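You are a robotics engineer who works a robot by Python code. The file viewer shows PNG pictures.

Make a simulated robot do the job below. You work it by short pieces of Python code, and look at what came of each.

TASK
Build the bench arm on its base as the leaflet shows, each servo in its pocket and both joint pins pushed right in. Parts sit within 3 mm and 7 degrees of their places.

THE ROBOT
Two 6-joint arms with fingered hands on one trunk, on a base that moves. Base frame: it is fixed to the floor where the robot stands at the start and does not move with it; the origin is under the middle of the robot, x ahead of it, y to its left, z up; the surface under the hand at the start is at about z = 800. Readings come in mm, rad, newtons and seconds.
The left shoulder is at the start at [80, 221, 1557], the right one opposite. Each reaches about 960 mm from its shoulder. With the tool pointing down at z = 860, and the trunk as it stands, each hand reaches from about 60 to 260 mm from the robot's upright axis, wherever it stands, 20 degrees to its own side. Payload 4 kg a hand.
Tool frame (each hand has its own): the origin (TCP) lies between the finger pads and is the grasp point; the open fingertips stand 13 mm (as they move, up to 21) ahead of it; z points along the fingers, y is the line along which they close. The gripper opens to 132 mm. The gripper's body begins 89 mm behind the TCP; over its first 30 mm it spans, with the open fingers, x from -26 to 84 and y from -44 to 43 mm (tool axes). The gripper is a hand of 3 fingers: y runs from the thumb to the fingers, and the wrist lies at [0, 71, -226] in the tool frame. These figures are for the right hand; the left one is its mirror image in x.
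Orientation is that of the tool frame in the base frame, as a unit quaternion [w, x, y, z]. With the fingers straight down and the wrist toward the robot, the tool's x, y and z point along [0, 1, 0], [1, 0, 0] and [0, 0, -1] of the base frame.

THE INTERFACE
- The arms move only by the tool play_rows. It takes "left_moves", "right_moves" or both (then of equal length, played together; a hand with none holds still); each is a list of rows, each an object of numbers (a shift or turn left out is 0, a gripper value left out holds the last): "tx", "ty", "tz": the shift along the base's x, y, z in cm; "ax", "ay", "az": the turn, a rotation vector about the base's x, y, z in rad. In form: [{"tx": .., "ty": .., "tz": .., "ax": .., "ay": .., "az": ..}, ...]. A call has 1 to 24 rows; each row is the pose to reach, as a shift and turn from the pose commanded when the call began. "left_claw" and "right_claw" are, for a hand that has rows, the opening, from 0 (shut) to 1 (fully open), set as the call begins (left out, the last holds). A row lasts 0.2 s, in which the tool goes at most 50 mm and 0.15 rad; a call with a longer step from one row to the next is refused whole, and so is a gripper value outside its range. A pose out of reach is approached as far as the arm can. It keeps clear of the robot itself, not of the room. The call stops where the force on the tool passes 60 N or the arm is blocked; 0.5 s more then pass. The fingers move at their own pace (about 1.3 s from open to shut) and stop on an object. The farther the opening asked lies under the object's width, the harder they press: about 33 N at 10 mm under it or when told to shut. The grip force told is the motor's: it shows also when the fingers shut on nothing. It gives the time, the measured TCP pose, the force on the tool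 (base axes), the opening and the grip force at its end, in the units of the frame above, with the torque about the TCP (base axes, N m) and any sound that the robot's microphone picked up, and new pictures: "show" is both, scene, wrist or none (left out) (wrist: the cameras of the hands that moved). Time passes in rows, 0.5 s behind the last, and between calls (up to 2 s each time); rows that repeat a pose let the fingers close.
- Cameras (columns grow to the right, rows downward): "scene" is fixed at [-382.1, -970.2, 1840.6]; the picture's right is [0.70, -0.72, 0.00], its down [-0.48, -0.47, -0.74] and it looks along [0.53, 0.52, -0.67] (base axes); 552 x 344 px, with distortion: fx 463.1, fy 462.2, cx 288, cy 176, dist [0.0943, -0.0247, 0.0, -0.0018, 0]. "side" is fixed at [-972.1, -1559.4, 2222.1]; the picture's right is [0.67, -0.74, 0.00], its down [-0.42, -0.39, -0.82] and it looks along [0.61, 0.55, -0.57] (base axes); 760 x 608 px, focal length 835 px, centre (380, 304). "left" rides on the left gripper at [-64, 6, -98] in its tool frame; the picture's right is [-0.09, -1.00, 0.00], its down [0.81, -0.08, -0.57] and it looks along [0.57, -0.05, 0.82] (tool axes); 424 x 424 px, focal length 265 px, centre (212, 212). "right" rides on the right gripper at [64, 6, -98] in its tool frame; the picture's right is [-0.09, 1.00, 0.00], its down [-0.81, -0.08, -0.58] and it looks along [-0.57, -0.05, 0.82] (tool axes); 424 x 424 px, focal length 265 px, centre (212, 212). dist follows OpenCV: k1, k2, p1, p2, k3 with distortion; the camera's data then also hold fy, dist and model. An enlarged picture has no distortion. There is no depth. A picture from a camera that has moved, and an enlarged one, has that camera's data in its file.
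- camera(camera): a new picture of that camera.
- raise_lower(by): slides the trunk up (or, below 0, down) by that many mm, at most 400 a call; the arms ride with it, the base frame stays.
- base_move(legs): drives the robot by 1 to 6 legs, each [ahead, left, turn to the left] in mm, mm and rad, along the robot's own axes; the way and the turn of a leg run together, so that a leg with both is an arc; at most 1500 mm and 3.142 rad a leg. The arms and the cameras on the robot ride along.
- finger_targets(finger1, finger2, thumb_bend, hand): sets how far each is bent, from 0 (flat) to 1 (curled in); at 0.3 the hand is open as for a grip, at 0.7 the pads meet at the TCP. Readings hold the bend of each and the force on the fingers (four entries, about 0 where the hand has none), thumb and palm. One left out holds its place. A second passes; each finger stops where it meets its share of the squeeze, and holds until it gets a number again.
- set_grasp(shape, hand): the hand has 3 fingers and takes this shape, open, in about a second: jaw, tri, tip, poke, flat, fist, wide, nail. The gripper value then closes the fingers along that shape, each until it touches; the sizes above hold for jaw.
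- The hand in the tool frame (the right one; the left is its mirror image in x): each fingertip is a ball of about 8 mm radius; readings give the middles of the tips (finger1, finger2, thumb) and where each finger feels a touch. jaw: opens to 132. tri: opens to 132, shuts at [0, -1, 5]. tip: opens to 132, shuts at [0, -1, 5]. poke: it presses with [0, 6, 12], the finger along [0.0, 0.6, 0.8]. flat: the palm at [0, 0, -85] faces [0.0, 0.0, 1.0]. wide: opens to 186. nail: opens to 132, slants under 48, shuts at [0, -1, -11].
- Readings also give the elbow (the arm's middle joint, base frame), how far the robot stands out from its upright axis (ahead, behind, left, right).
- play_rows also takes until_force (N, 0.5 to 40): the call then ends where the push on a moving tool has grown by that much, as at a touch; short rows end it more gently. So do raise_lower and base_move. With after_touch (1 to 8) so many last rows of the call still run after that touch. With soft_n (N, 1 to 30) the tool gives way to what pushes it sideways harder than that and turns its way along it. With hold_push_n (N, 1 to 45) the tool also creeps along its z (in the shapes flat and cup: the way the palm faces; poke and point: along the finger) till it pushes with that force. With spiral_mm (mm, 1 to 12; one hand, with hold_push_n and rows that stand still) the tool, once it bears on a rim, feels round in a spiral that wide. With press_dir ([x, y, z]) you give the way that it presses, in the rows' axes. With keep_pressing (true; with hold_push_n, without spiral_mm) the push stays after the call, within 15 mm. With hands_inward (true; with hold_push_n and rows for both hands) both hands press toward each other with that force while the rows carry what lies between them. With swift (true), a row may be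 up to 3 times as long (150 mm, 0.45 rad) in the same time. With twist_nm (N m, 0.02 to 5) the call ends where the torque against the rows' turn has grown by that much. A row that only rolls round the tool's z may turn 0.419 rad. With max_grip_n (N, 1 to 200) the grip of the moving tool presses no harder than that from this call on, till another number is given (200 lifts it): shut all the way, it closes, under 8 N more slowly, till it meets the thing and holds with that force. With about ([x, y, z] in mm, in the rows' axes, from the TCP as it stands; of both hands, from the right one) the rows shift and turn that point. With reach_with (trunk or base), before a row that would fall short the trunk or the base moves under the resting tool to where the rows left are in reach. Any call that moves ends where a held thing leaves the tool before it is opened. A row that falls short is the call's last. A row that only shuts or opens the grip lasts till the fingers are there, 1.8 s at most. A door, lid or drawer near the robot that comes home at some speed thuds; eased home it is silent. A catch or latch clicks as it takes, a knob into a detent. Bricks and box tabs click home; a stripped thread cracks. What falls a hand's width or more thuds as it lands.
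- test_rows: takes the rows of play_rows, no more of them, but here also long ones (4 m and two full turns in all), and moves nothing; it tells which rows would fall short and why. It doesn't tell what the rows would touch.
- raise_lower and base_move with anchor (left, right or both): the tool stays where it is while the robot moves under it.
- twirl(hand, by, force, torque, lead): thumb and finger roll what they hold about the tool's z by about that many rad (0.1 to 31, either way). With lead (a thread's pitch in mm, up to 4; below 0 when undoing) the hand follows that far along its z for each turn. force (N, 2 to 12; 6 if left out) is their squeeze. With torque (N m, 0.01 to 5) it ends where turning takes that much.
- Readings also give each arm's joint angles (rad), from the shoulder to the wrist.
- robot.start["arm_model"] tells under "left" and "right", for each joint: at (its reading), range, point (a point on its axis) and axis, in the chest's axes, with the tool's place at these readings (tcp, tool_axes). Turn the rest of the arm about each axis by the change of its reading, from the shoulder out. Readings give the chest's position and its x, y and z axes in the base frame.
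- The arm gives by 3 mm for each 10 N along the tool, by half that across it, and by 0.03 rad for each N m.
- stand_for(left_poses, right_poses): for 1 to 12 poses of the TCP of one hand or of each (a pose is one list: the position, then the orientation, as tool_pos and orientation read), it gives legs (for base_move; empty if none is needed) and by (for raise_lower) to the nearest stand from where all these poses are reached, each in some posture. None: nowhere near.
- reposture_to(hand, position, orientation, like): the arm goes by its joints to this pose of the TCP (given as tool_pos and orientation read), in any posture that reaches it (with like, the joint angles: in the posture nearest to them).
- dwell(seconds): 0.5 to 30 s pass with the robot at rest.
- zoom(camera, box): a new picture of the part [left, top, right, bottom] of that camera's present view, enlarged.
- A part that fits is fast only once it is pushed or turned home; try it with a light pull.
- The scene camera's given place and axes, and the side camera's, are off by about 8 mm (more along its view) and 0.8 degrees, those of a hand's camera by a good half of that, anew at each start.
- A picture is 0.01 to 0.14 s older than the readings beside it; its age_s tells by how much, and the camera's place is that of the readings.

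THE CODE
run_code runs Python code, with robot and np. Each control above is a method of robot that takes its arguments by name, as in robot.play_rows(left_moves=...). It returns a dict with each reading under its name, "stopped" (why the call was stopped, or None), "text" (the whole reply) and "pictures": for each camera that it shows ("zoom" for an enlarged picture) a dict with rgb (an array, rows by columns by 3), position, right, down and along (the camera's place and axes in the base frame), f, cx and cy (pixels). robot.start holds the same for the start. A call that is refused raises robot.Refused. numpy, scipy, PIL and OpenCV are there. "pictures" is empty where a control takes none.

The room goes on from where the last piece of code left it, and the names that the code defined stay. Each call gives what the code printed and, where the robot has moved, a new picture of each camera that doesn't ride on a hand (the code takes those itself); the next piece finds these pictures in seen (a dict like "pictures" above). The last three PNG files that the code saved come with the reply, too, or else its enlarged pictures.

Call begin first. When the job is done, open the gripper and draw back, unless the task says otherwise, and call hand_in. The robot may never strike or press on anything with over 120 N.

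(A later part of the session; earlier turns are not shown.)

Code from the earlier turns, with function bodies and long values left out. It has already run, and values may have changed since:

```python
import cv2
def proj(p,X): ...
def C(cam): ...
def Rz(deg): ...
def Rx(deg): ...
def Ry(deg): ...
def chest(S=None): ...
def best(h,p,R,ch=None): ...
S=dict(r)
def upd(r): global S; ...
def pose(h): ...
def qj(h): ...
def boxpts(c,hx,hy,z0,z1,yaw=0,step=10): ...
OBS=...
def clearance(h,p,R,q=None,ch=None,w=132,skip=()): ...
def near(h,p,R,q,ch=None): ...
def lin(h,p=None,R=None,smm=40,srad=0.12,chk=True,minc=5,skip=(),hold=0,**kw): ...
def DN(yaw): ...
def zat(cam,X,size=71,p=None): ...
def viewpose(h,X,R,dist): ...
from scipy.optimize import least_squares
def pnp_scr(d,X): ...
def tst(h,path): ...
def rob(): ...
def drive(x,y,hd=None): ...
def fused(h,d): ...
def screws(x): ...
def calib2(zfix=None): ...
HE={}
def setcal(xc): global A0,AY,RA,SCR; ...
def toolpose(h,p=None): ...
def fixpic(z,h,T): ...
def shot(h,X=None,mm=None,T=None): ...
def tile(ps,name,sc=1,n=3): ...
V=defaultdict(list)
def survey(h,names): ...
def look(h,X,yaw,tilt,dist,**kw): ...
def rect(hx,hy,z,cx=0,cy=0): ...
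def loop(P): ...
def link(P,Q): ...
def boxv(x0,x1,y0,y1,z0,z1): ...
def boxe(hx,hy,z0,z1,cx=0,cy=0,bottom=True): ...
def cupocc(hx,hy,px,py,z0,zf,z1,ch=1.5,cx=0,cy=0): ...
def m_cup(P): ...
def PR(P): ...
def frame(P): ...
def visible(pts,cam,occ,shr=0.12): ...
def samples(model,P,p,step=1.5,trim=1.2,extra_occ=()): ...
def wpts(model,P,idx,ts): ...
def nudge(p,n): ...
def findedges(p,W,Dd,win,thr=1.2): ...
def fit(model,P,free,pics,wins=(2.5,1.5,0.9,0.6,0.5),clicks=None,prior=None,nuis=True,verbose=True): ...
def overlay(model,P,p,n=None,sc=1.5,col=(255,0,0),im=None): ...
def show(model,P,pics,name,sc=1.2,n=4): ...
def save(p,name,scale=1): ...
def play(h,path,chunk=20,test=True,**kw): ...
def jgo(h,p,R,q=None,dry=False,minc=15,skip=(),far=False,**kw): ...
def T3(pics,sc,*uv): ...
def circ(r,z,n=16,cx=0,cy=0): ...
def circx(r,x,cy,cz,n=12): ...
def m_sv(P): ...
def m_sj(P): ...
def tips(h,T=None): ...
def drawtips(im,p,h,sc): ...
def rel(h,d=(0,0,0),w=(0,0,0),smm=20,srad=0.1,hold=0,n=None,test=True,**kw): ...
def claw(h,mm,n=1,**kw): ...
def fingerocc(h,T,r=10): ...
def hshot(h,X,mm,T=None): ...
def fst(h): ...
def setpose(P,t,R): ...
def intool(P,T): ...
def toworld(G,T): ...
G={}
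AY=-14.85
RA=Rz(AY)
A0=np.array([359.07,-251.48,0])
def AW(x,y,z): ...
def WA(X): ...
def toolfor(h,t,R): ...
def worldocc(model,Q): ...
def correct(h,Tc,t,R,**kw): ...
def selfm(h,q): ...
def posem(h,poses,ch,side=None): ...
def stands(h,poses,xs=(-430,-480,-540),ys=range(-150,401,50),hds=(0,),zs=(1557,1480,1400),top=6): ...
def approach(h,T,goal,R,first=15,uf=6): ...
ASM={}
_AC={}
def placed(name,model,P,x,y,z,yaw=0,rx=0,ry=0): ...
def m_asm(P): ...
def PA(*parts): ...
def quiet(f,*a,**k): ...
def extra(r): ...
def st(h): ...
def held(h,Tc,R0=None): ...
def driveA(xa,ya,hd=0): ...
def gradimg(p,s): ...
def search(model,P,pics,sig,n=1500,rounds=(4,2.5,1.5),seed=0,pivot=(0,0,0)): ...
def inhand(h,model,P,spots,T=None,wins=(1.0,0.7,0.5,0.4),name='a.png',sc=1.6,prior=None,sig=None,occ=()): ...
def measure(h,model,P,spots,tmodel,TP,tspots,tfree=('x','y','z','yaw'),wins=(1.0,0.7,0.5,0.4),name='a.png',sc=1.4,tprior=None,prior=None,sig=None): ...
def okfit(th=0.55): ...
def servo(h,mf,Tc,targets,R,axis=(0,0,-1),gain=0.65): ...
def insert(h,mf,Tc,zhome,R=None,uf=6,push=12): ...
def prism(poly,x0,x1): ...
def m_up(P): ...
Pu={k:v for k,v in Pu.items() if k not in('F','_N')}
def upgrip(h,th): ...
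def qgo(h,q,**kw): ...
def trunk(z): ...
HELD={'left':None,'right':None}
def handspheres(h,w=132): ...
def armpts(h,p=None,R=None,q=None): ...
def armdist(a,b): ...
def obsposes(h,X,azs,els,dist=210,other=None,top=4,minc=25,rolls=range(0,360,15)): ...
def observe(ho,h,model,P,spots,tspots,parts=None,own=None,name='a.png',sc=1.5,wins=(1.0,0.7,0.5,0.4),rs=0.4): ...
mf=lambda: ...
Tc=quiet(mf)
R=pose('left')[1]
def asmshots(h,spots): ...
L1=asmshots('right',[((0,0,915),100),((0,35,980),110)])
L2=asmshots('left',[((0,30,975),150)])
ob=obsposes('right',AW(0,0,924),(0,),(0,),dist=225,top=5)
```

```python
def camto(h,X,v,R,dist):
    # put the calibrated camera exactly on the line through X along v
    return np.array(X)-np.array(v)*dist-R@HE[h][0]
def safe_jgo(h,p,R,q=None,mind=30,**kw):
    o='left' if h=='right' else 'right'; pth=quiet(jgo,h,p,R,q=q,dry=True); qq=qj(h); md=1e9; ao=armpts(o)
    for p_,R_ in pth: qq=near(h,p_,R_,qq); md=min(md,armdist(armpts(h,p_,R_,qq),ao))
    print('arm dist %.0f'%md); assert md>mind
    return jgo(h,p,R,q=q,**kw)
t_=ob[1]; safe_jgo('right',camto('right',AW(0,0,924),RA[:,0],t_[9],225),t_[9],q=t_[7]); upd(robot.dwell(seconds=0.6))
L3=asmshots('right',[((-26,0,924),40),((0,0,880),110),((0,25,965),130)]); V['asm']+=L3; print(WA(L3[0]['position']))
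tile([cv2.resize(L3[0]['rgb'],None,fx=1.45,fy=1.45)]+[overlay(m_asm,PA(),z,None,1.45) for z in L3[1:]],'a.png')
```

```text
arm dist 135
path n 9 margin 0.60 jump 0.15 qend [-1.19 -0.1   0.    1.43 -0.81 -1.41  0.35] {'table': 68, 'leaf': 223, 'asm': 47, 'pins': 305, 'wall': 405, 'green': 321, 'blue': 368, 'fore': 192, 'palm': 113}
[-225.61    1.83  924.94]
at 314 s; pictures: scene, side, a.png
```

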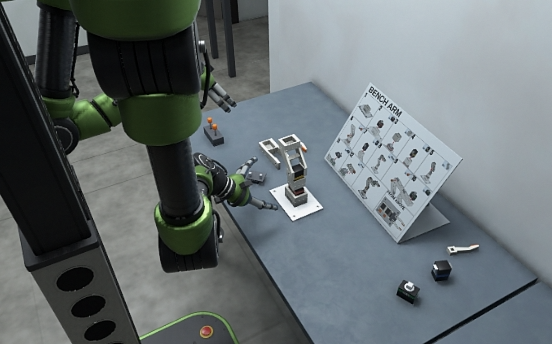

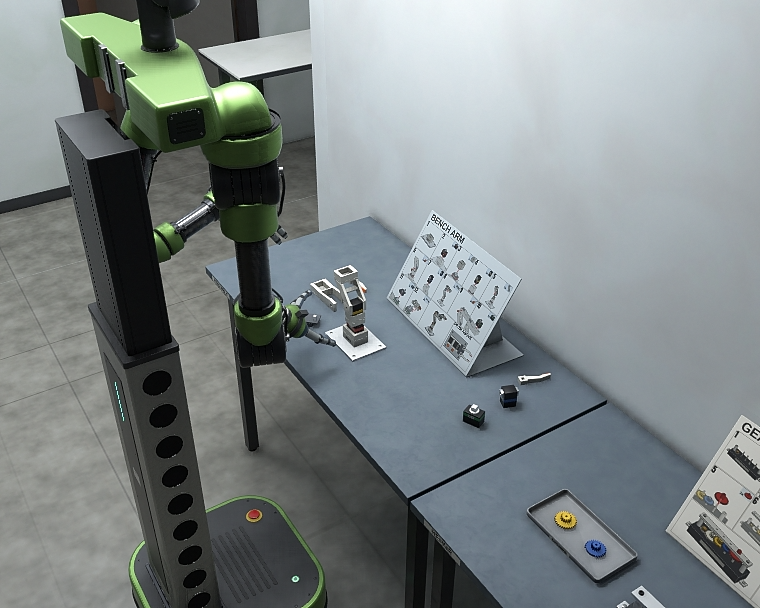

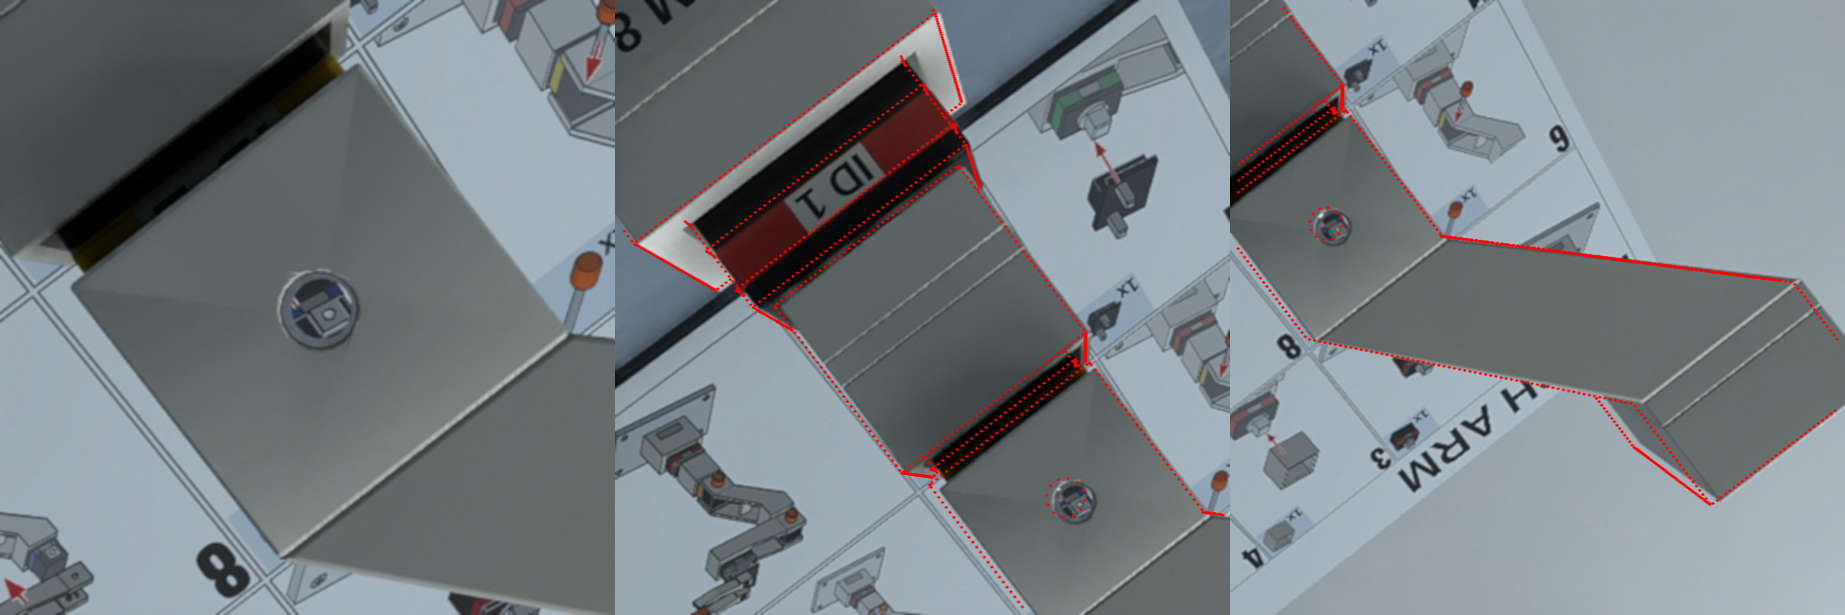

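```python
def m_plus(name):
    model=ASM[name][0]; base=ASM[name][1]; E0=[];O0=[]
    for n,(m,Q) in ASM.items():
        if n==name: continue
        t,R=frame(Q); e,o=m(Q); E0+=[(R@a+t,R@b+t) for a,b in e]; O0+=[v@R.T+t for v in o]
    E0=np.array(E0)
    def f(P):
        Q=dict(base); Q.update({k[2:]:v for k,v in P.items() if k.startswith('p_')}); t,R=frame(Q); e,o=model(Q)
        return np.concatenate([E0,np.array(e)@R.T+t]),O0+[v@R.T+t for v in o]
    return f
def fitg(model,P,free,pics,wins=(1.5,1.0,0.7,0.5),prior=None):
    ids=[id(p['T']) for p in pics]; u=sorted(set(ids),key=ids.index); gi=[u.index(i) for i in ids]; P=dict(P); N=np.zeros((len(u),6)); prior=prior or {}
    for win in wins:
        data=[]
        for k,p in enumerate(pics):
            q=nudge(p,N[gi[k]]); idx,ts=samples(model,P,q)
            if len(idx)==0: continue
            W,Dd=wpts(model,P,idx,ts); f,nr,sc,w=findedges(q,W,Dd,win); p['g']=q['g']; data.append((k,idx,ts,f,nr,sc,w))
        def errs(x):
            Q=dict(P); Q.update(zip(free,x)); n=x[len(free):].reshape(-1,6); EE=np.array(model(Q)[0]); t,R=frame(Q)
            return Q,n,[(((proj(nudge(pics[k],n[gi[k]]),(EE[idx,0]+(EE[idx,1]-EE[idx,0])*ts[:,None])@R.T+t)-f)*nr).sum(1)/sc,w) for k,idx,ts,f,nr,sc,w in data]
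        def res(x):
            Q,n,es=errs(x); s0=max(0.12,win*0.25)
            return np.concatenate([np.sign(e)*np.sqrt(np.log1p((e/s0)**2))*s0/0.3*w for e,w in es]+[n.ravel(),[(Q[k]-m)/s for k,(m,s) in prior.items()],[(Q[k]-P[k])/5 for k in free]])
        s=least_squares(res,np.r_[[P[k] for k in free],N.ravel()],max_nfev=12); P,N,es=errs(s.x)
    sd=np.sqrt(np.diag(np.linalg.pinv(s.jac.T@s.jac)))
    print(' '.join('%s=%.2f±%.2f'%(k,P[k],d) for k,d in zip(free,sd)),'| inl',['%d/%d'%(((np.abs(e)<.25)&(w>0)).sum(),len(e)) for e,w in es],'nuis',np.abs(N).max().round(1))
    P['_N']=N[gi]; return P
def refit(name,keys,pics,out='a.png',prior=None,**kw):
    f=m_plus(name); P=dict(x=A0[0],y=A0[1],z=0,yaw=AY); P.update({'p_'+k:ASM[name][1][k] for k in keys})
    P=fitg(f,P,['p_'+k for k in keys],pics,prior={'p_'+k:v for k,v in (prior or {}).items()},**kw)
    if out: show(f,P,pics,out,1.45,3)
    ASM[name][1].update({k:P['p_'+k] for k in keys}); _AC.clear(); return P
refit('upper',['x','y','z','rx','ry','yaw','W','o','b','zt','zb','f','z1','z0','wi','wf','r'],V['asm']);
```

```text
p_x=0.16±0.09 p_y=-0.01±0.05 p_z=923.99±0.09 p_rx=-0.31±0.08 p_ry=-0.15±0.05 p_yaw=-0.07±0.06 p_W=53.12±0.10 p_o=45.46±0.12 p_b=37.96±0.07 p_zt=85.89±0.13 p_zb=62.13±0.12 p_f=31.80±0.06 p_z1=14.73±0.10 p_z0=-15.11±0.09 p_wi=39.80±0.12 p_wf=34.14±0.13 p_r=3.27±0.06 | inl ['439/550', '406/431', '542/630', '157/203', '359/513', '375/455'] nuis 1.9
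at 314 s; pictures: a.png
```

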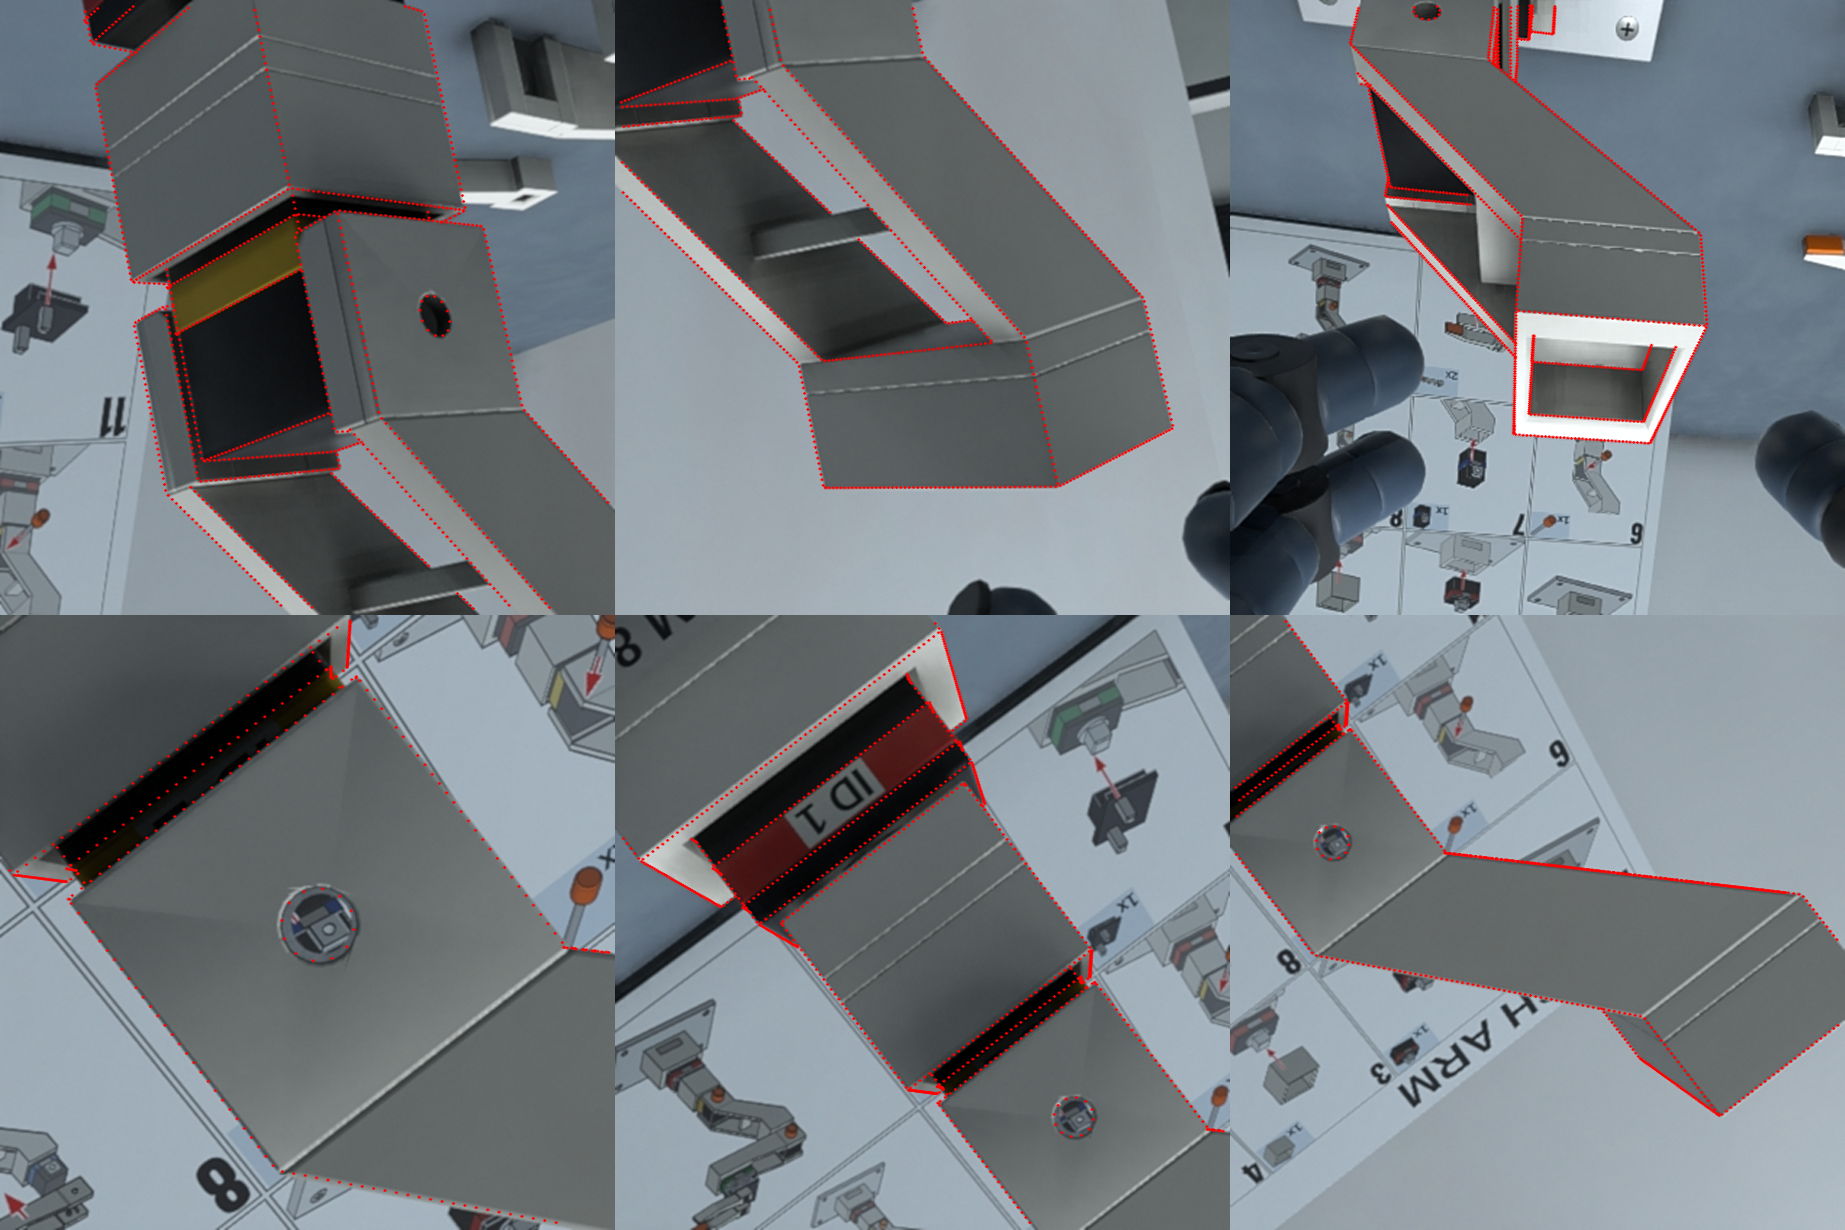

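```python
def HZ(roll): # tool z along +x', roll 0 = fingers on top
    R=np.array([[0,1,0],[0,0,1],[1,0,0.]]).T; return RA@Rx(roll)@R
pin1=np.array([364.4,158.6,872.8]); pin2=np.array([375.5,201.7,872.8]); print(WA(pin1),WA(pin2))
for roll in(0,-45,45,-90,90):
    for z in(924,1030):
        y=0 if z==924 else 46
        print(roll,z,end=' '); stands('left',[(AW(-105,y,z),HZ(roll)),(AW(-35,y,z),HZ(roll))],xs=(-500,-560,-620,-700),ys=range(-200,101,50),zs=(1557,1450,1350),top=3)
for yw in(-105,-135,-60): print(yw,end=' '); stands('left',[(pin1,DN(yw)),(pin1+[0,0,100],DN(yw))],xs=(-500,-560,-620,-700),ys=range(-200,201,50),zs=(1557,1450,1350),top=3)
```

```text
[-99.95 397.75 872.8 ] [-100.26  442.25  872.8 ]
0 924 left [(0.84, -700, 100, 0, 1350), (0.82, -700, 50, 0, 1350), (0.78, -560, 50, 0, 1450)] | now 0.37
0 1030 left [(0.83, -700, 100, 0, 1450), (0.78, -560, 100, 0, 1557), (0.77, -700, 50, 0, 1450)] | now 0.42
-45 924 left [(0.64, -700, -200, 0, 1350), (0.55, -500, 100, 0, 1350), (0.53, -700, -150, 0, 1350)] | now -0.06
-45 1030 left [(0.65, -700, -200, 0, 1450), (0.63, -700, -150, 0, 1450), (0.58, -700, 100, 0, 1350)] | now 0.05
45 924 left [(0.84, -620, -100, 0, 1450), (0.76, -700, -100, 0, 1350), (0.75, -500, -150, 0, 1557)] | now 0.64
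45 1030 left [(0.83, -620, -50, 0, 1557), (0.76, -700, -50, 0, 1557), (0.75, -700, -50, 0, 1450)] | now 0.60
-90 924 left [(0.7, -700, -200, 0, 1450), (0.64, -700, -200, 0, 1350), (0.57, -620, -150, 0, 1450)] | now -0.02
-90 1030 left [(0.76, -700, -200, 0, 1450), (0.69, -700, -150, 0, 1557), (0.68, -700, -200, 0, 1557)] | now 0.45
90 924 left [(0.85, -700, -150, 0, 1350), (0.84, -620, -200, 0, 1450), (0.75, -700, -200, 0, 1350)] | now 0.24
90 1030 left [(0.85, -620, -150, 0, 1557), (0.84, -700, -100, 0, 1450), (0.76, -700, -150, 0, 1450)] | now 0.30
-105 left [(0.73, -500, -150, 0, 1557), (0.73, -500, -200, 0, 1557), (0.67, -500, -100, 0, 1557)] | now 0.66
-135 left [(0.74, -560, 50, 0, 1557), (0.74, -620, 50, 0, 1557), (0.69, -620, 0, 0, 1557)] | now 0.31
-60 left [(0.35, -500, -200, 0, 1557), (0.27, -500, -150, 0, 1557), (0.27, -560, -150, 0, 1557)] | now 0.18
at 314 s; pictures: none, as the robot has not moved
```

```python
jgo('right',AW(-130,-170,1000),Rz(-0)@ob[0][9] if False else t_[9],minc=30); 
_samples=samples
def samples(model,P,p,**k):
    idx,ts=_samples(model,P,p,**k)
    if 'sel' in p: m=(idx>=p['sel'][0])&(idx<p['sel'][1]); idx,ts=idx[m],ts[m]
    return idx,ts
NPE=24
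def m_pin(P):   # z from the head's top toward the tip
    t,R=frame(P); E=[]; Rh,r,Lh,L=P['Rh'],P['r'],P['Lh'],P['L']; c=P.get('c',1.6)
    for cam in P['cams']:
        v=R.T@(cam-t); d=np.hypot(v[0],v[1]); a0=np.arctan2(v[1],v[0]); pt=lambda rr,a,z: np.array([rr*np.cos(a),rr*np.sin(a),z]); e=[]
        for s in(-1,1):
            a=a0+s*np.arccos(min(1,r/d)); e.append((pt(r,a,Lh+1),pt(r,a,P.get('Ls',L-3))))
            a=a0+s*np.arccos(min(1,Rh/d)); e.append((pt(Rh,a,c),pt(Rh,a,Lh-c)))
        A=np.linspace(-1.1,1.1,11); rr=Rh-c*.3
        near_=0 if v[2]<Lh else np.pi
        e+=[(pt(rr,a0+near_+a,Lh-c*.3),pt(rr,a0+near_+b,Lh-c*.3)) for a,b in zip(A[:-1],A[1:])]
        far_=np.pi if v[2]<0 else 0
        e+=[(pt(rr,a0+far_+a,c*.3),pt(rr,a0+far_+b,c*.3)) for a,b in zip(A[:-1],A[1:])]
        E+=e
    return E,[np.vstack([circ(Rh-1.2,0.8),circ(Rh-1.2,Lh-0.8)])]
def pinpics(P,pics):
    P=dict(P,cams=[p['position'] for p in pics]); return P,[dict(p,sel=(NPE*k,NPE*(k+1))) for k,p in enumerate(pics)]
V['pin']=[]
for yaw,tilt,dist in[(-140,10,190),(-95,0,190)]:
    R=DN(yaw)@Ry(tilt); safe_jgo('left',viewpose('left',pin1-[0,0,12],R,dist),R,left_claw=1.0,minc=20); upd(robot.dwell(seconds=0.5))
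    V['pin'].append(hshot('left',pin1-[0,0,20],70))
Pp=dict(Rh=7.3,r=3,Lh=16,L=72,Ls=40,x=0,y=0,z=0,yaw=0,rx=0,ry=0,F=(pin1,np.diag([1,-1,-1.])))
Q,pp_=pinpics(Pp,V['pin']); Q=search(m_pin,Q,pp_,dict(x=1,y=1,z=1),n=300)
Q=fit(m_pin,Q,['x','y','z','rx','ry','Rh','r','Lh'],pp_,wins=(1.5,1,0.7,0.5)); show(m_pin,Q,pp_,'a.png',1.8); print(frame(Q))
```

```text
path n 6 margin 0.54 jump 0.11 qend [-0.9  -0.57  0.    2.02 -0.79 -1.28  0.06] {'table': 76, 'leaf': 282, 'asm': 68, 'pins': 341, 'wall': 487, 'green': 272, 'blue': 355, 'fore': 214, 'palm': 136}
Traceback (most recent call last):
  File "code78", line 27, in <module>
    R=DN(yaw)@Ry(tilt); safe_jgo('left',viewpose('left',pin1-[0,0,12],R,dist),R,left_claw=1.0,minc=20); upd(robot.dwell(seconds=0.5))
                        ~~~~~~~~^^^^^^^^^^^^^^^^^^^^^^^^^^^^^^^^^^^^^^^^^^^^^^^^^^^^^^^^^^^^^^^^^^^^^^
  File "code75", line 6, in safe_jgo
    o='left' if h=='right' else 'right'; pth=quiet(jgo,h,p,R,q=q,dry=True); qq=qj(h); md=1e9; ao=armpts(o)
                                             ~~~~~^^^^^^^^^^^^^^^^^^^^^^^^
  File "code51", line 5, in quiet
    with contextlib.redirect_stdout(b): r=f(*a,**k)
                                          ~^^^^^^^^
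  File "code32", line 15, in jgo
    if not sol: raise Exception('no ik')
                ^^^^^^^^^^^^^^^^^^^^^^^^
Exception: no ik
at 316 s; pictures: scene, side
```

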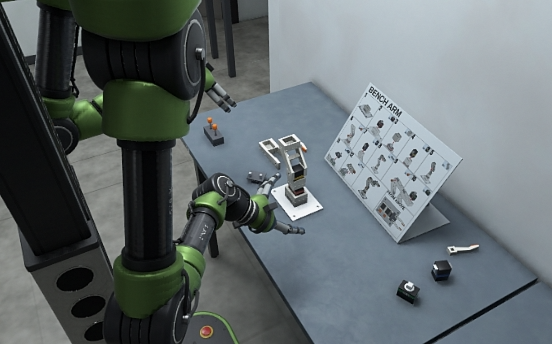

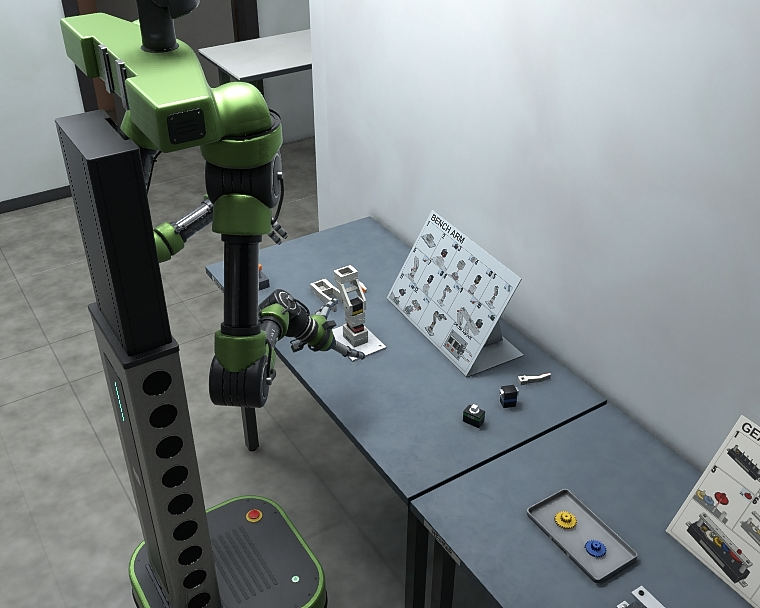

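```python
for yaw,tilt,dist in[(-110,12,190),(-55,10,190),(-125,-5,190)]:
    R=DN(yaw)@Ry(tilt)
    try: safe_jgo('left',viewpose('left',pin1-[0,0,12],R,dist),R,left_claw=1.0,minc=20)
    except Exception as e: print('skip',yaw,str(e)[:150]); continue
    upd(robot.dwell(seconds=0.5)); V['pin'].append(hshot('left',pin1-[0,0,20],70))
Pp=dict(Rh=7.3,r=3,Lh=16,L=72,Ls=40,x=0,y=0,z=0,yaw=0,rx=0,ry=0,F=(pin1,np.diag([1,-1,-1.])))
Q,pp_=pinpics(Pp,V['pin']); Q=search(m_pin,Q,pp_,dict(x=1,y=1,z=1),n=300)
Q=fit(m_pin,Q,['x','y','z','rx','ry','Rh','r','Lh'],pp_,wins=(1.5,1,0.7,0.5)); show(m_pin,Q,pp_,'a.png',1.45); print(frame(Q))
```

```text
arm dist 191
path n 7 margin 0.28 jump 0.11 qend [ 0.79 -0.22  0.    1.74 -0.39 -0.89 -2.22] {'table': 92, 'leaf': 368, 'asm': 161, 'pins': 35, 'wall': 487, 'green': 667, 'blue': 699, 'fore': 174, 'palm': 172}
skip -110 left hand would fall short: row 2, 3, 4, 5, 6, 7 (row 2: the arm would meet the robot's body; short by 33.0 mm and 0.07 rad; another posture of the ar
arm dist 207
path n 9 margin 0.28 jump 0.10 qend [ 0.46 -0.07  0.    1.61 -0.71 -1.69 -1.13] {'table': 94, 'leaf': 344, 'asm': 157, 'pins': 42, 'wall': 436, 'green': 664, 'blue': 695, 'fore': 134, 'palm': 148}
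arm dist 208
path n 12 margin 0.38 jump 0.12 qend [ 0.66 -0.09  0.    1.68 -0.48 -1.05 -2.48] {'table': 89, 'leaf': 326, 'asm': 205, 'pins': 24, 'wall': 442, 'green': 707, 'blue': 737, 'fore': 111, 'palm': 132}
x=-0.06±0.65 y=0.12±0.42 z=-0.83±0.89 rx=-0.06±0.23 ry=-0.08±0.33 Rh=7.89±0.08 r=2.98±0.06 Lh=15.47±0.30 | inl ['54/56', '47/50'] | nuis max 0.2
(array([364.34, 158.48, 873.63]), array([[ 1.,  0., -0.],
       [-0., -1., -0.],
       [-0.,  0., -1.]]))
at 323 s; pictures: scene, side, a.png
```

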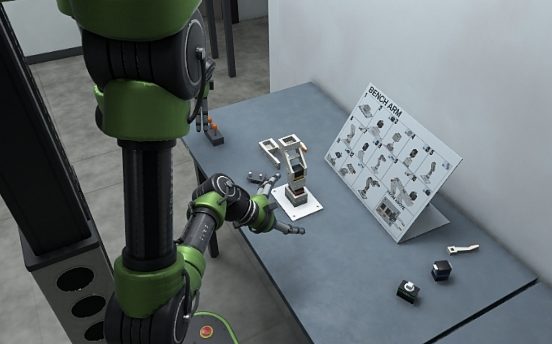

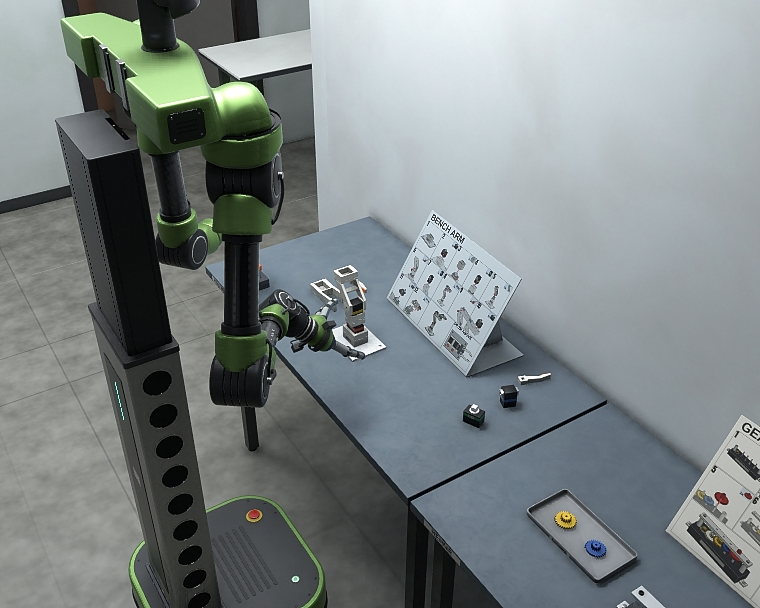

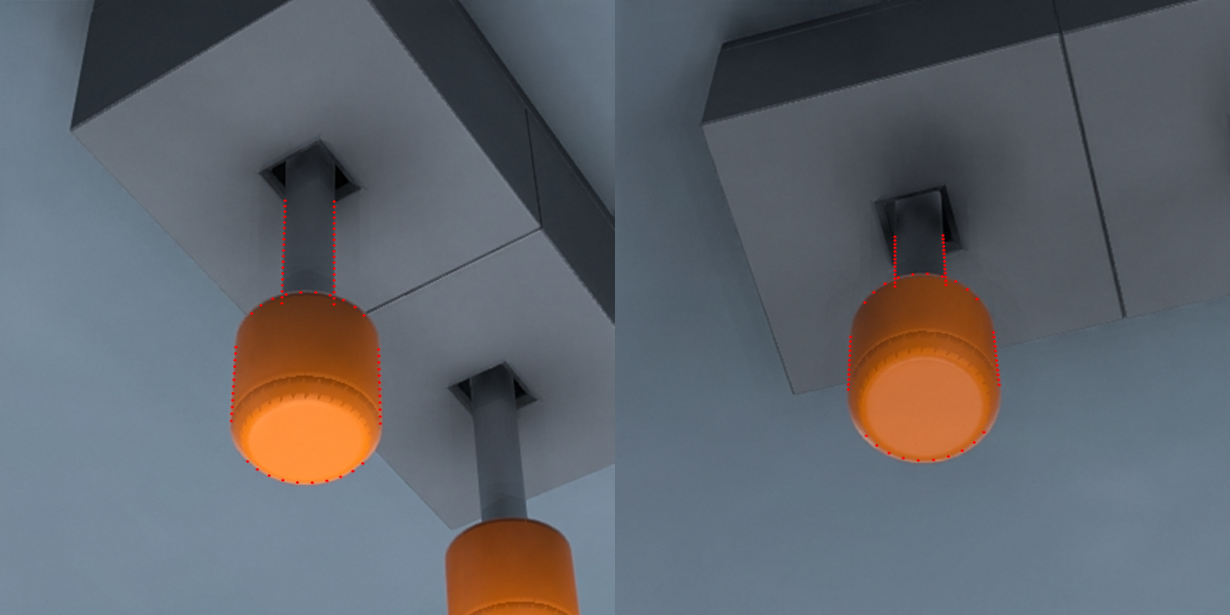

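```python
pin1=frame(Q)[0]; Pp.update(Rh=8,r=3,Lh=16); Pp.pop('F')
def pinlook(h,t,R,Ls=40):
    z=hshot(h,t+R@[0,0,15],60); Q=dict(Pp,F=(t,R),Ls=Ls); Q,pp_=pinpics(Q,[z]); Q=search(m_pin,Q,pp_,dict(x=1,y=1),n=200)
    Q=fit(m_pin,Q,['x','y','z'],pp_,wins=(1,0.7,0.5),nuis=False,prior=dict(z=(0,0.4))); return Q,pp_[0]
RP=np.diag([1,-1,-1.]); R=DN(-135)
claw('left',24); lin('left',pin1-3*R[:,1]+[0,0,35],R,skip=('pins',),smm=20,hold=2)
Q,z=pinlook('left',pin1,RP); pc=frame(Q)[0]
approach('left',z['T'],pc-3*R[:,1]+[0,0,-1.5],R,first=15,uf=3)
Q,z=pinlook('left',pin1,RP); print('pin in tool',intool(Q,z['T'])[0]); fst('left')
tile([drawtips(overlay(m_pin,Q,z,None,1.5),z,'left',1.5),C('left')],'a.png')
```

```text
x=0.48±0.16 y=-0.18±0.13 z=0.17±0.38 | inl ['39/41'] | nuis max 0.0
  approach [  0.75  -0.31 -35.86] [-0.07 -0.12  0.01]
left pos [367.5 160.2 873.1] A [-97.36 400.09 873.1 ] yaw -135.0 z [-0.001, -0.002, -1.0] F_A [ 0.03 -0.1  -0.2 ] T [-0.01, 0.0, 0.0] w 23.1 gf 0.0 q [ 0.66 -0.05  0.    1.49 -0.34 -0.81 -2.6 ]
x=1.17±0.18 y=-0.21±0.15 z=0.24±0.38 | inl ['39/46'] | nuis max 0.0
pin in tool [ 0.19  1.98 -1.06]
  fingers [0.1, 0.0, 0.1, 0.0, 0.0, 0.0] [[-11.9, 19.1, 5.1], [11.9, 19.6, 5.3], [-0.3, -20.8, 3.0]] w 23.1 gf 0.0 F [0.0, -0.1, -0.2]
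at 328 s; pictures: scene, side, a.png
```

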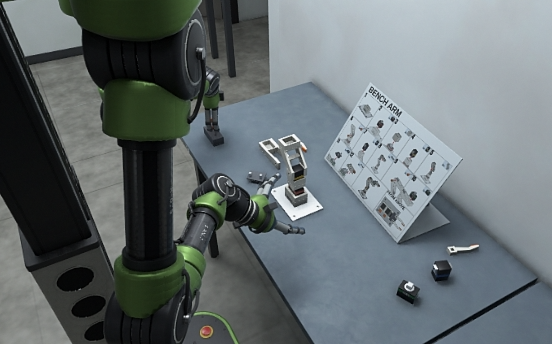

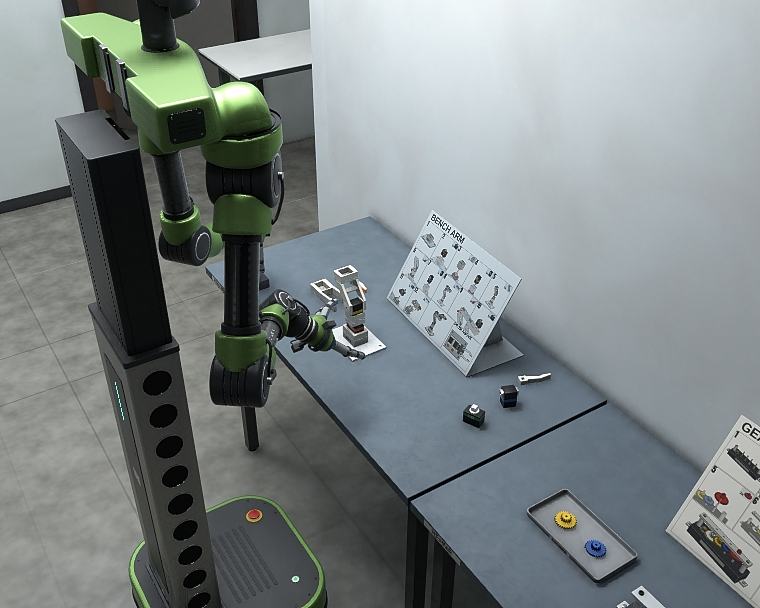

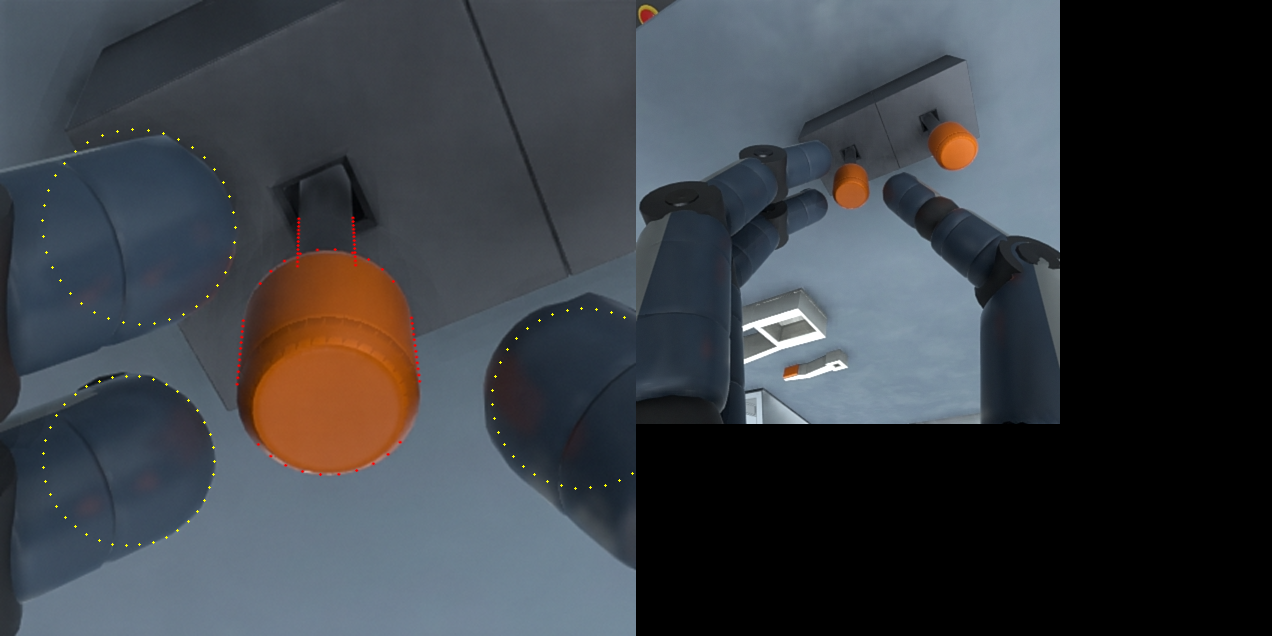

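```python
rel('left',np.array([0,0,-1.2])-0.5*R[:,1],hold=1)
claw('left',0,max_grip_n=14); claw('left',0,3); fst('left'); print(S.get('left_touch'))
z=hshot('left',pin1-[0,0,15],70); im1=drawtips(cv2.resize(z['rgb'],None,fx=1.5,fy=1.5),z,'left',1.5)
rel('left',[0,0,12],smm=3,until_force=5); st('left'); fst('left')
z=hshot('left',pin1-[0,0,5],70); tile([im1,drawtips(cv2.resize(z['rgb'],None,fx=1.5,fy=1.5),z,'left',1.5)],'a.png')
```

```text
fingers [6.1, 9.0, 0.1, 0.0, 11.8, 0.1] [[-11.9, 8.1, 4.4], [12.4, 11.6, 5.5], [-0.1, -11.1, 2.5]] w 7.0 gf 14.2 F [-0.5, -0.4, -0.9]
[[-6.6, 4.6, 4.8], [8.0, 8.2, 5.3], [0.2, -4.8, 3.0]]
left pos [366.4 159.6 883.2] A [-98.27 399.23 883.2 ] yaw -135.0 z [-0.001, -0.002, -1.0] F_A [-0.43 -0.32 -0.4 ] T [-0.05, 0.01, 0.0] w 7.1 gf 14.3 q [ 0.67 -0.05  0.    1.53 -0.33 -0.85 -2.62]
  fingers [6.4, 9.0, 0.1, 0.1, 11.9, 0.1] [[-11.8, 8.0, 4.2], [12.4, 11.6, 5.5], [-0.1, -11.1, 2.5]] w 7.1 gf 14.3 F [-0.5, -0.2, -0.4]
at 332 s; pictures: scene, side, a.png
```

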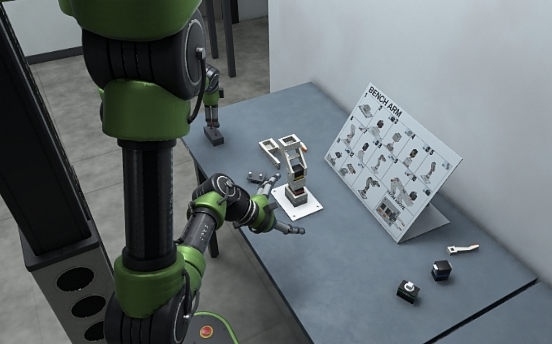

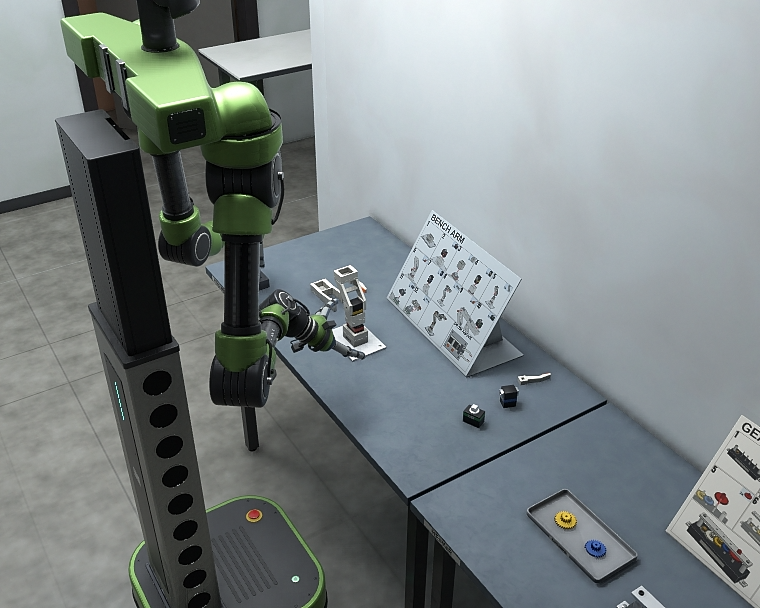

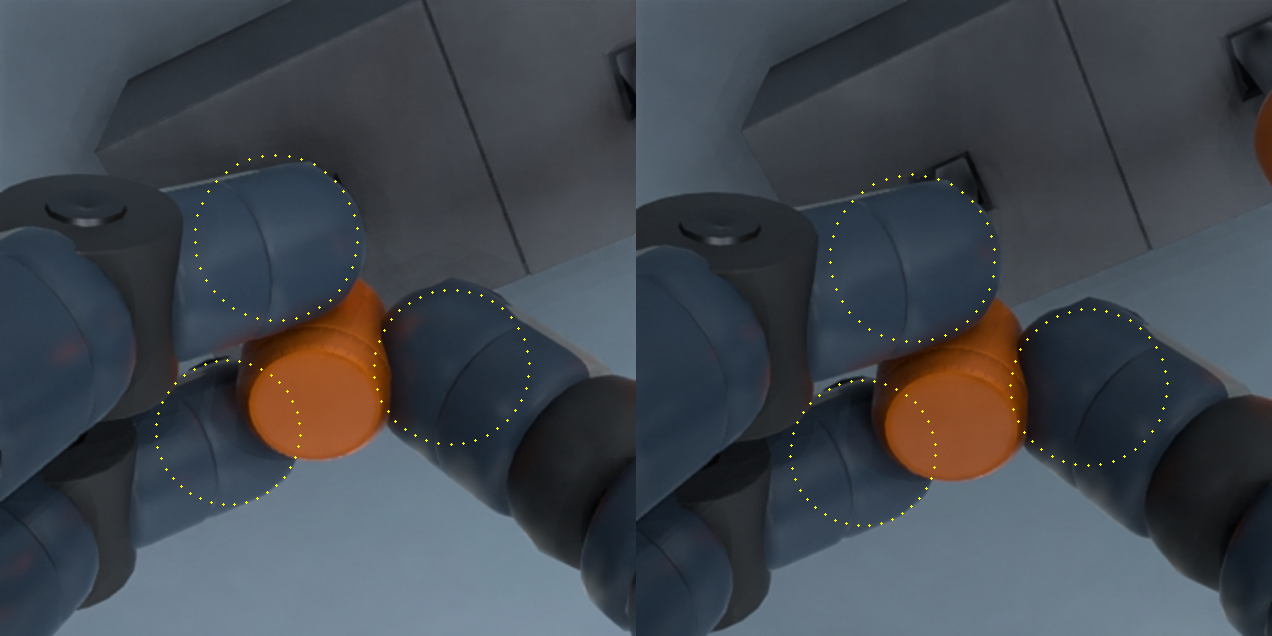

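```python
rel('left',[0,0,24],smm=4,until_force=5); rel('left',[0,0,70],smm=15); st('left'); fst('left')
G['left']=(np.array([1.3,3.2,-2.5]),np.eye(3)); HELD['left']=np.array([[0,0,z,8] for z in(10,25,40,55,66)],float)
OBS['pins']=np.vstack([boxpts((370,180),20,45,800,830,-15),boxpts(pin2,8,8,830,874)])
for roll in(0,20,45):
    tp=(AW(-115,0,924),HZ(roll)); print(roll,posem('left',[tp,(AW(-35,0,924),HZ(roll))],chest()),{k:int(v) for k,v in clearance('left',AW(-38,0,924),HZ(roll),best('left',AW(-38,0,924),HZ(roll))[0],w=8).items() if v<100})
tile([zat('side',pose('left')[0]-[0,0,30],100),hshot('left',pose('left')[0]-[0,0,20],70)],'a.png')
```

```text
left pos [365.9 159.7 977.1] A [-98.78 399.2  977.1 ] yaw -135.0 z [0.0, -0.0, -1.0] F_A [-0.28 -0.49  1.1 ] T [-0.03, -0.03, 0.0] w 7.3 gf 14.4 q [ 0.66 -0.07  0.    1.82 -0.28 -1.11 -2.71]
  fingers [6.3, 9.5, 0.0, 0.0, 12.1, 0.0] [[-11.8, 6.8, 5.5], [11.8, 10.9, 6.2], [-0.1, -11.1, 2.5]] w 7.3 gf 14.4 F [-0.4, -0.4, 1.1]
0 (np.float64(0.37649602351650885), [array([-0.99, -0.46,  0.  ,  1.49, -1.08, -0.81,  1.7 ]), array([-0.65, -0.33,  0.  ,  1.41, -1.02, -0.58,  1.4 ])]) {'table': 62, 'asm': -4}
20 (np.float64(0.6624118727195405), [array([-1.07, -0.4 ,  0.  ,  1.44, -1.06, -1.1 ,  1.46]), array([-0.74, -0.29,  0.  ,  1.36, -1.11, -0.86,  1.26])]) {'table': 65, 'asm': -4, 'palm': 85}
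45 (np.float64(0.598513043372223), [array([-1.14, -0.32,  0.  ,  1.33, -1.11, -1.41,  1.2 ]), array([-0.82, -0.21,  0.  ,  1.24, -1.24, -1.17,  1.07])]) {'table': 57, 'asm': -4, 'palm': 75}
at 336 s; pictures: scene, side, a.png
```

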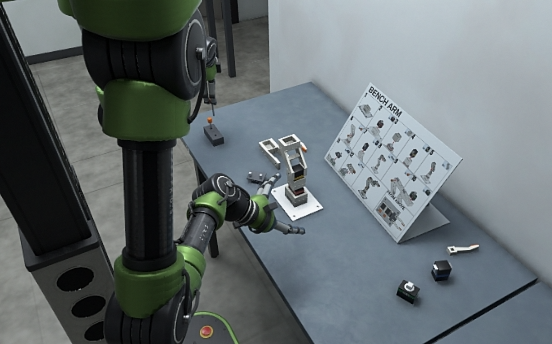

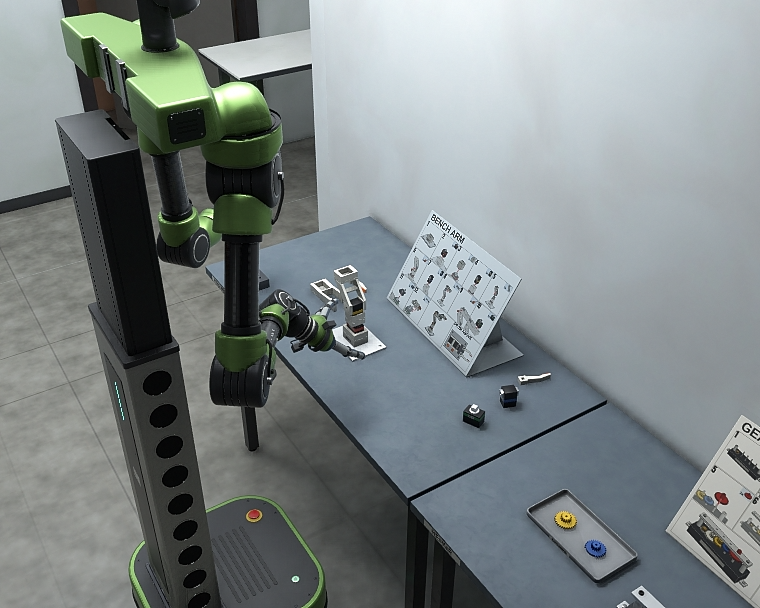

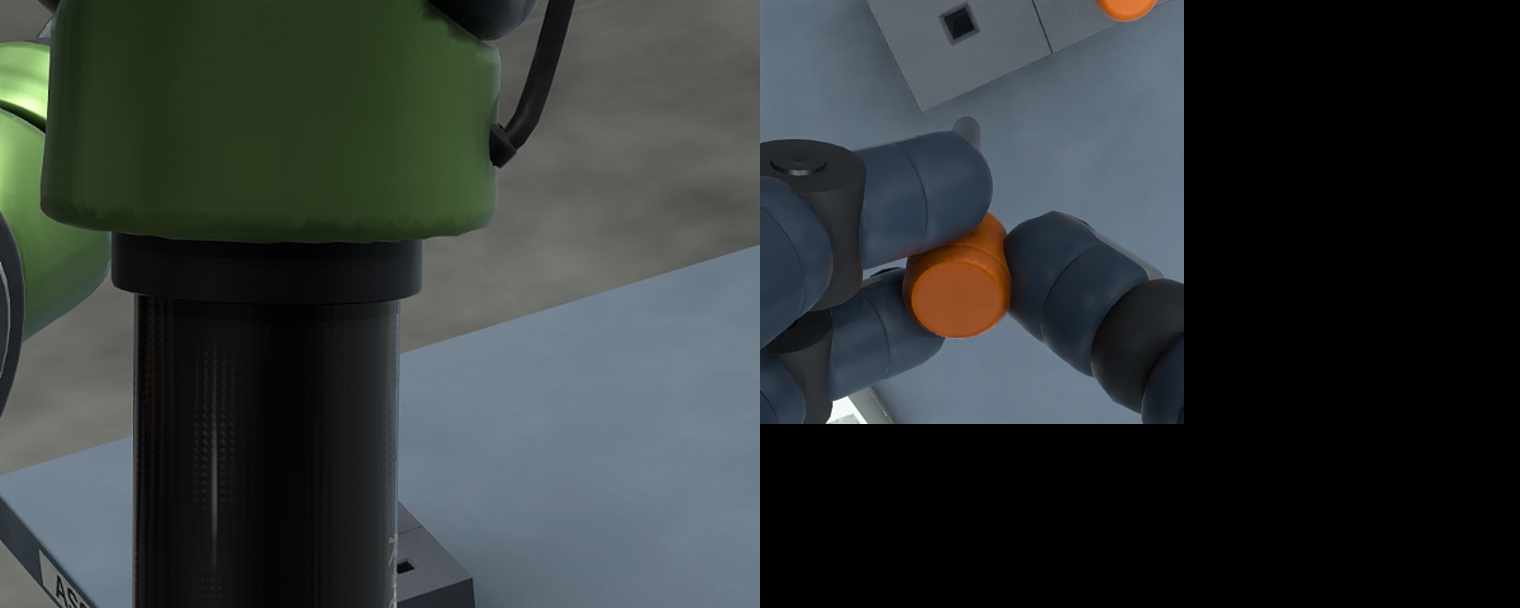

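```python
RPIN=HZ(20)
la=[armpts('left',p_,RPIN,posem('left',[(p_,RPIN)],chest())[1][0]) for p_ in(AW(-125,0,924),AW(-38,0,924))]
ob=obsposes('right',AW(-45,0,924),(60,70,80),(0,15,30,45),dist=215,other=la,top=8)
```

```text
az 80 el 15 roll 195 m 0.46 cl 68 arm 50 [-0.11  0.25  0.    1.04  0.58 -1.55 -2.01] [-65.1  -92.51 949.11]
az 70 el 15 roll 180 m 0.53 cl 68 arm 43 [-0.11  0.08  0.    1.28  0.59 -1.48 -1.86] [-80.86 -87.67 948.92]
az 80 el 30 roll 195 m 0.39 cl 79 arm 44 [-0.27  0.17  0.    1.42  0.24 -1.62 -1.89] [-63.26 -83.54 971.75]
az 60 el 30 roll 180 m 0.40 cl 72 arm 36 [-0.26 -0.01  0.    1.6   0.33 -1.61 -1.46] [-90.74 -71.93 972.24]
az 70 el 30 roll 195 m 0.34 cl 72 arm 46 [-0.23  0.1   0.    1.46  0.34 -1.66 -1.63] [-77.56 -78.72 972.32]
az 80 el 30 roll 30 m 0.64 cl 68 arm 53 [-0.25 -0.28  0.    1.37  2.22 -1.08  0.35] [-56.02 -83.91 973.3 ]
az 70 el 30 roll 180 m 0.44 cl 81 arm 38 [-0.29  0.05  0.    1.58  0.2  -1.57 -1.74] [-77.43 -79.26 971.52]
az 60 el 0 roll 165 m 0.54 cl 42 arm 41 [-0.03  0.07  0.    0.99  0.97 -1.3  -2.04] [-97.16 -82.9  924.32]
at 336 s; pictures: none, as the robot has not moved
```

```python
t_=ob[2]; 
safe_jgo('right',t_[8]+RA@[0,-60,40],t_[9],q=near('right',t_[8]+RA@[0,-60,40],t_[9],t_[7]),far=True,minc=30); safe_jgo('right',t_[8],t_[9])
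p1=AW(-150,130,1020); q1=posem('left',[(p1,RPIN)],chest())[1][0]; print(q1)
pth=jgo('left',p1,RPIN,q=q1,dry=True); print(np.array([np.r_[WA(p),R_[:,2]*100] for p,R_ in pth])[::4].round().tolist())
```

```text
arm dist 210
path n 16 margin 0.23 jump 0.16 qend [-0.13  0.13  0.    1.58  0.24 -1.78 -1.99] {'table': 73, 'leaf': 244, 'asm': 77, 'pins': 443, 'wall': 330, 'green': 246, 'blue': 293, 'fore': 268, 'palm': 196}
arm dist 301
path n 2 margin 0.31 jump 0.10 qend [-0.27  0.16  0.    1.43  0.24 -1.62 -1.89] {'table': 101, 'leaf': 227, 'asm': 79, 'pins': 450, 'wall': 329, 'green': 258, 'blue': 303, 'fore': 278, 'palm': 226}
[-0.33 -0.82  0.    1.93 -1.06 -0.56  0.95]
path n 22 margin 0.34 jump 0.18 qend [-0.33 -0.82  0.    1.93 -1.06 -0.56  0.95] {'table': 79, 'leaf': 221, 'asm': 61, 'pins': 63, 'wall': 382, 'green': 563, 'blue': 587, 'fore': 60, 'palm': 77}
[[-89.0, 377.0, 968.0, 6.0, -4.0, -100.0], [-57.0, 292.0, 945.0, 35.0, -17.0, -92.0], [-46.0, 224.0, 946.0, 62.0, -26.0, -74.0], [-59.0, 172.0, 967.0, 83.0, -31.0, -47.0], [-96.0, 139.0, 996.0, 93.0, -31.0, -19.0], [-149.0, 130.0, 1020.0, 97.0, -26.0, -0.0]]
at 340 s; pictures: scene, side
```

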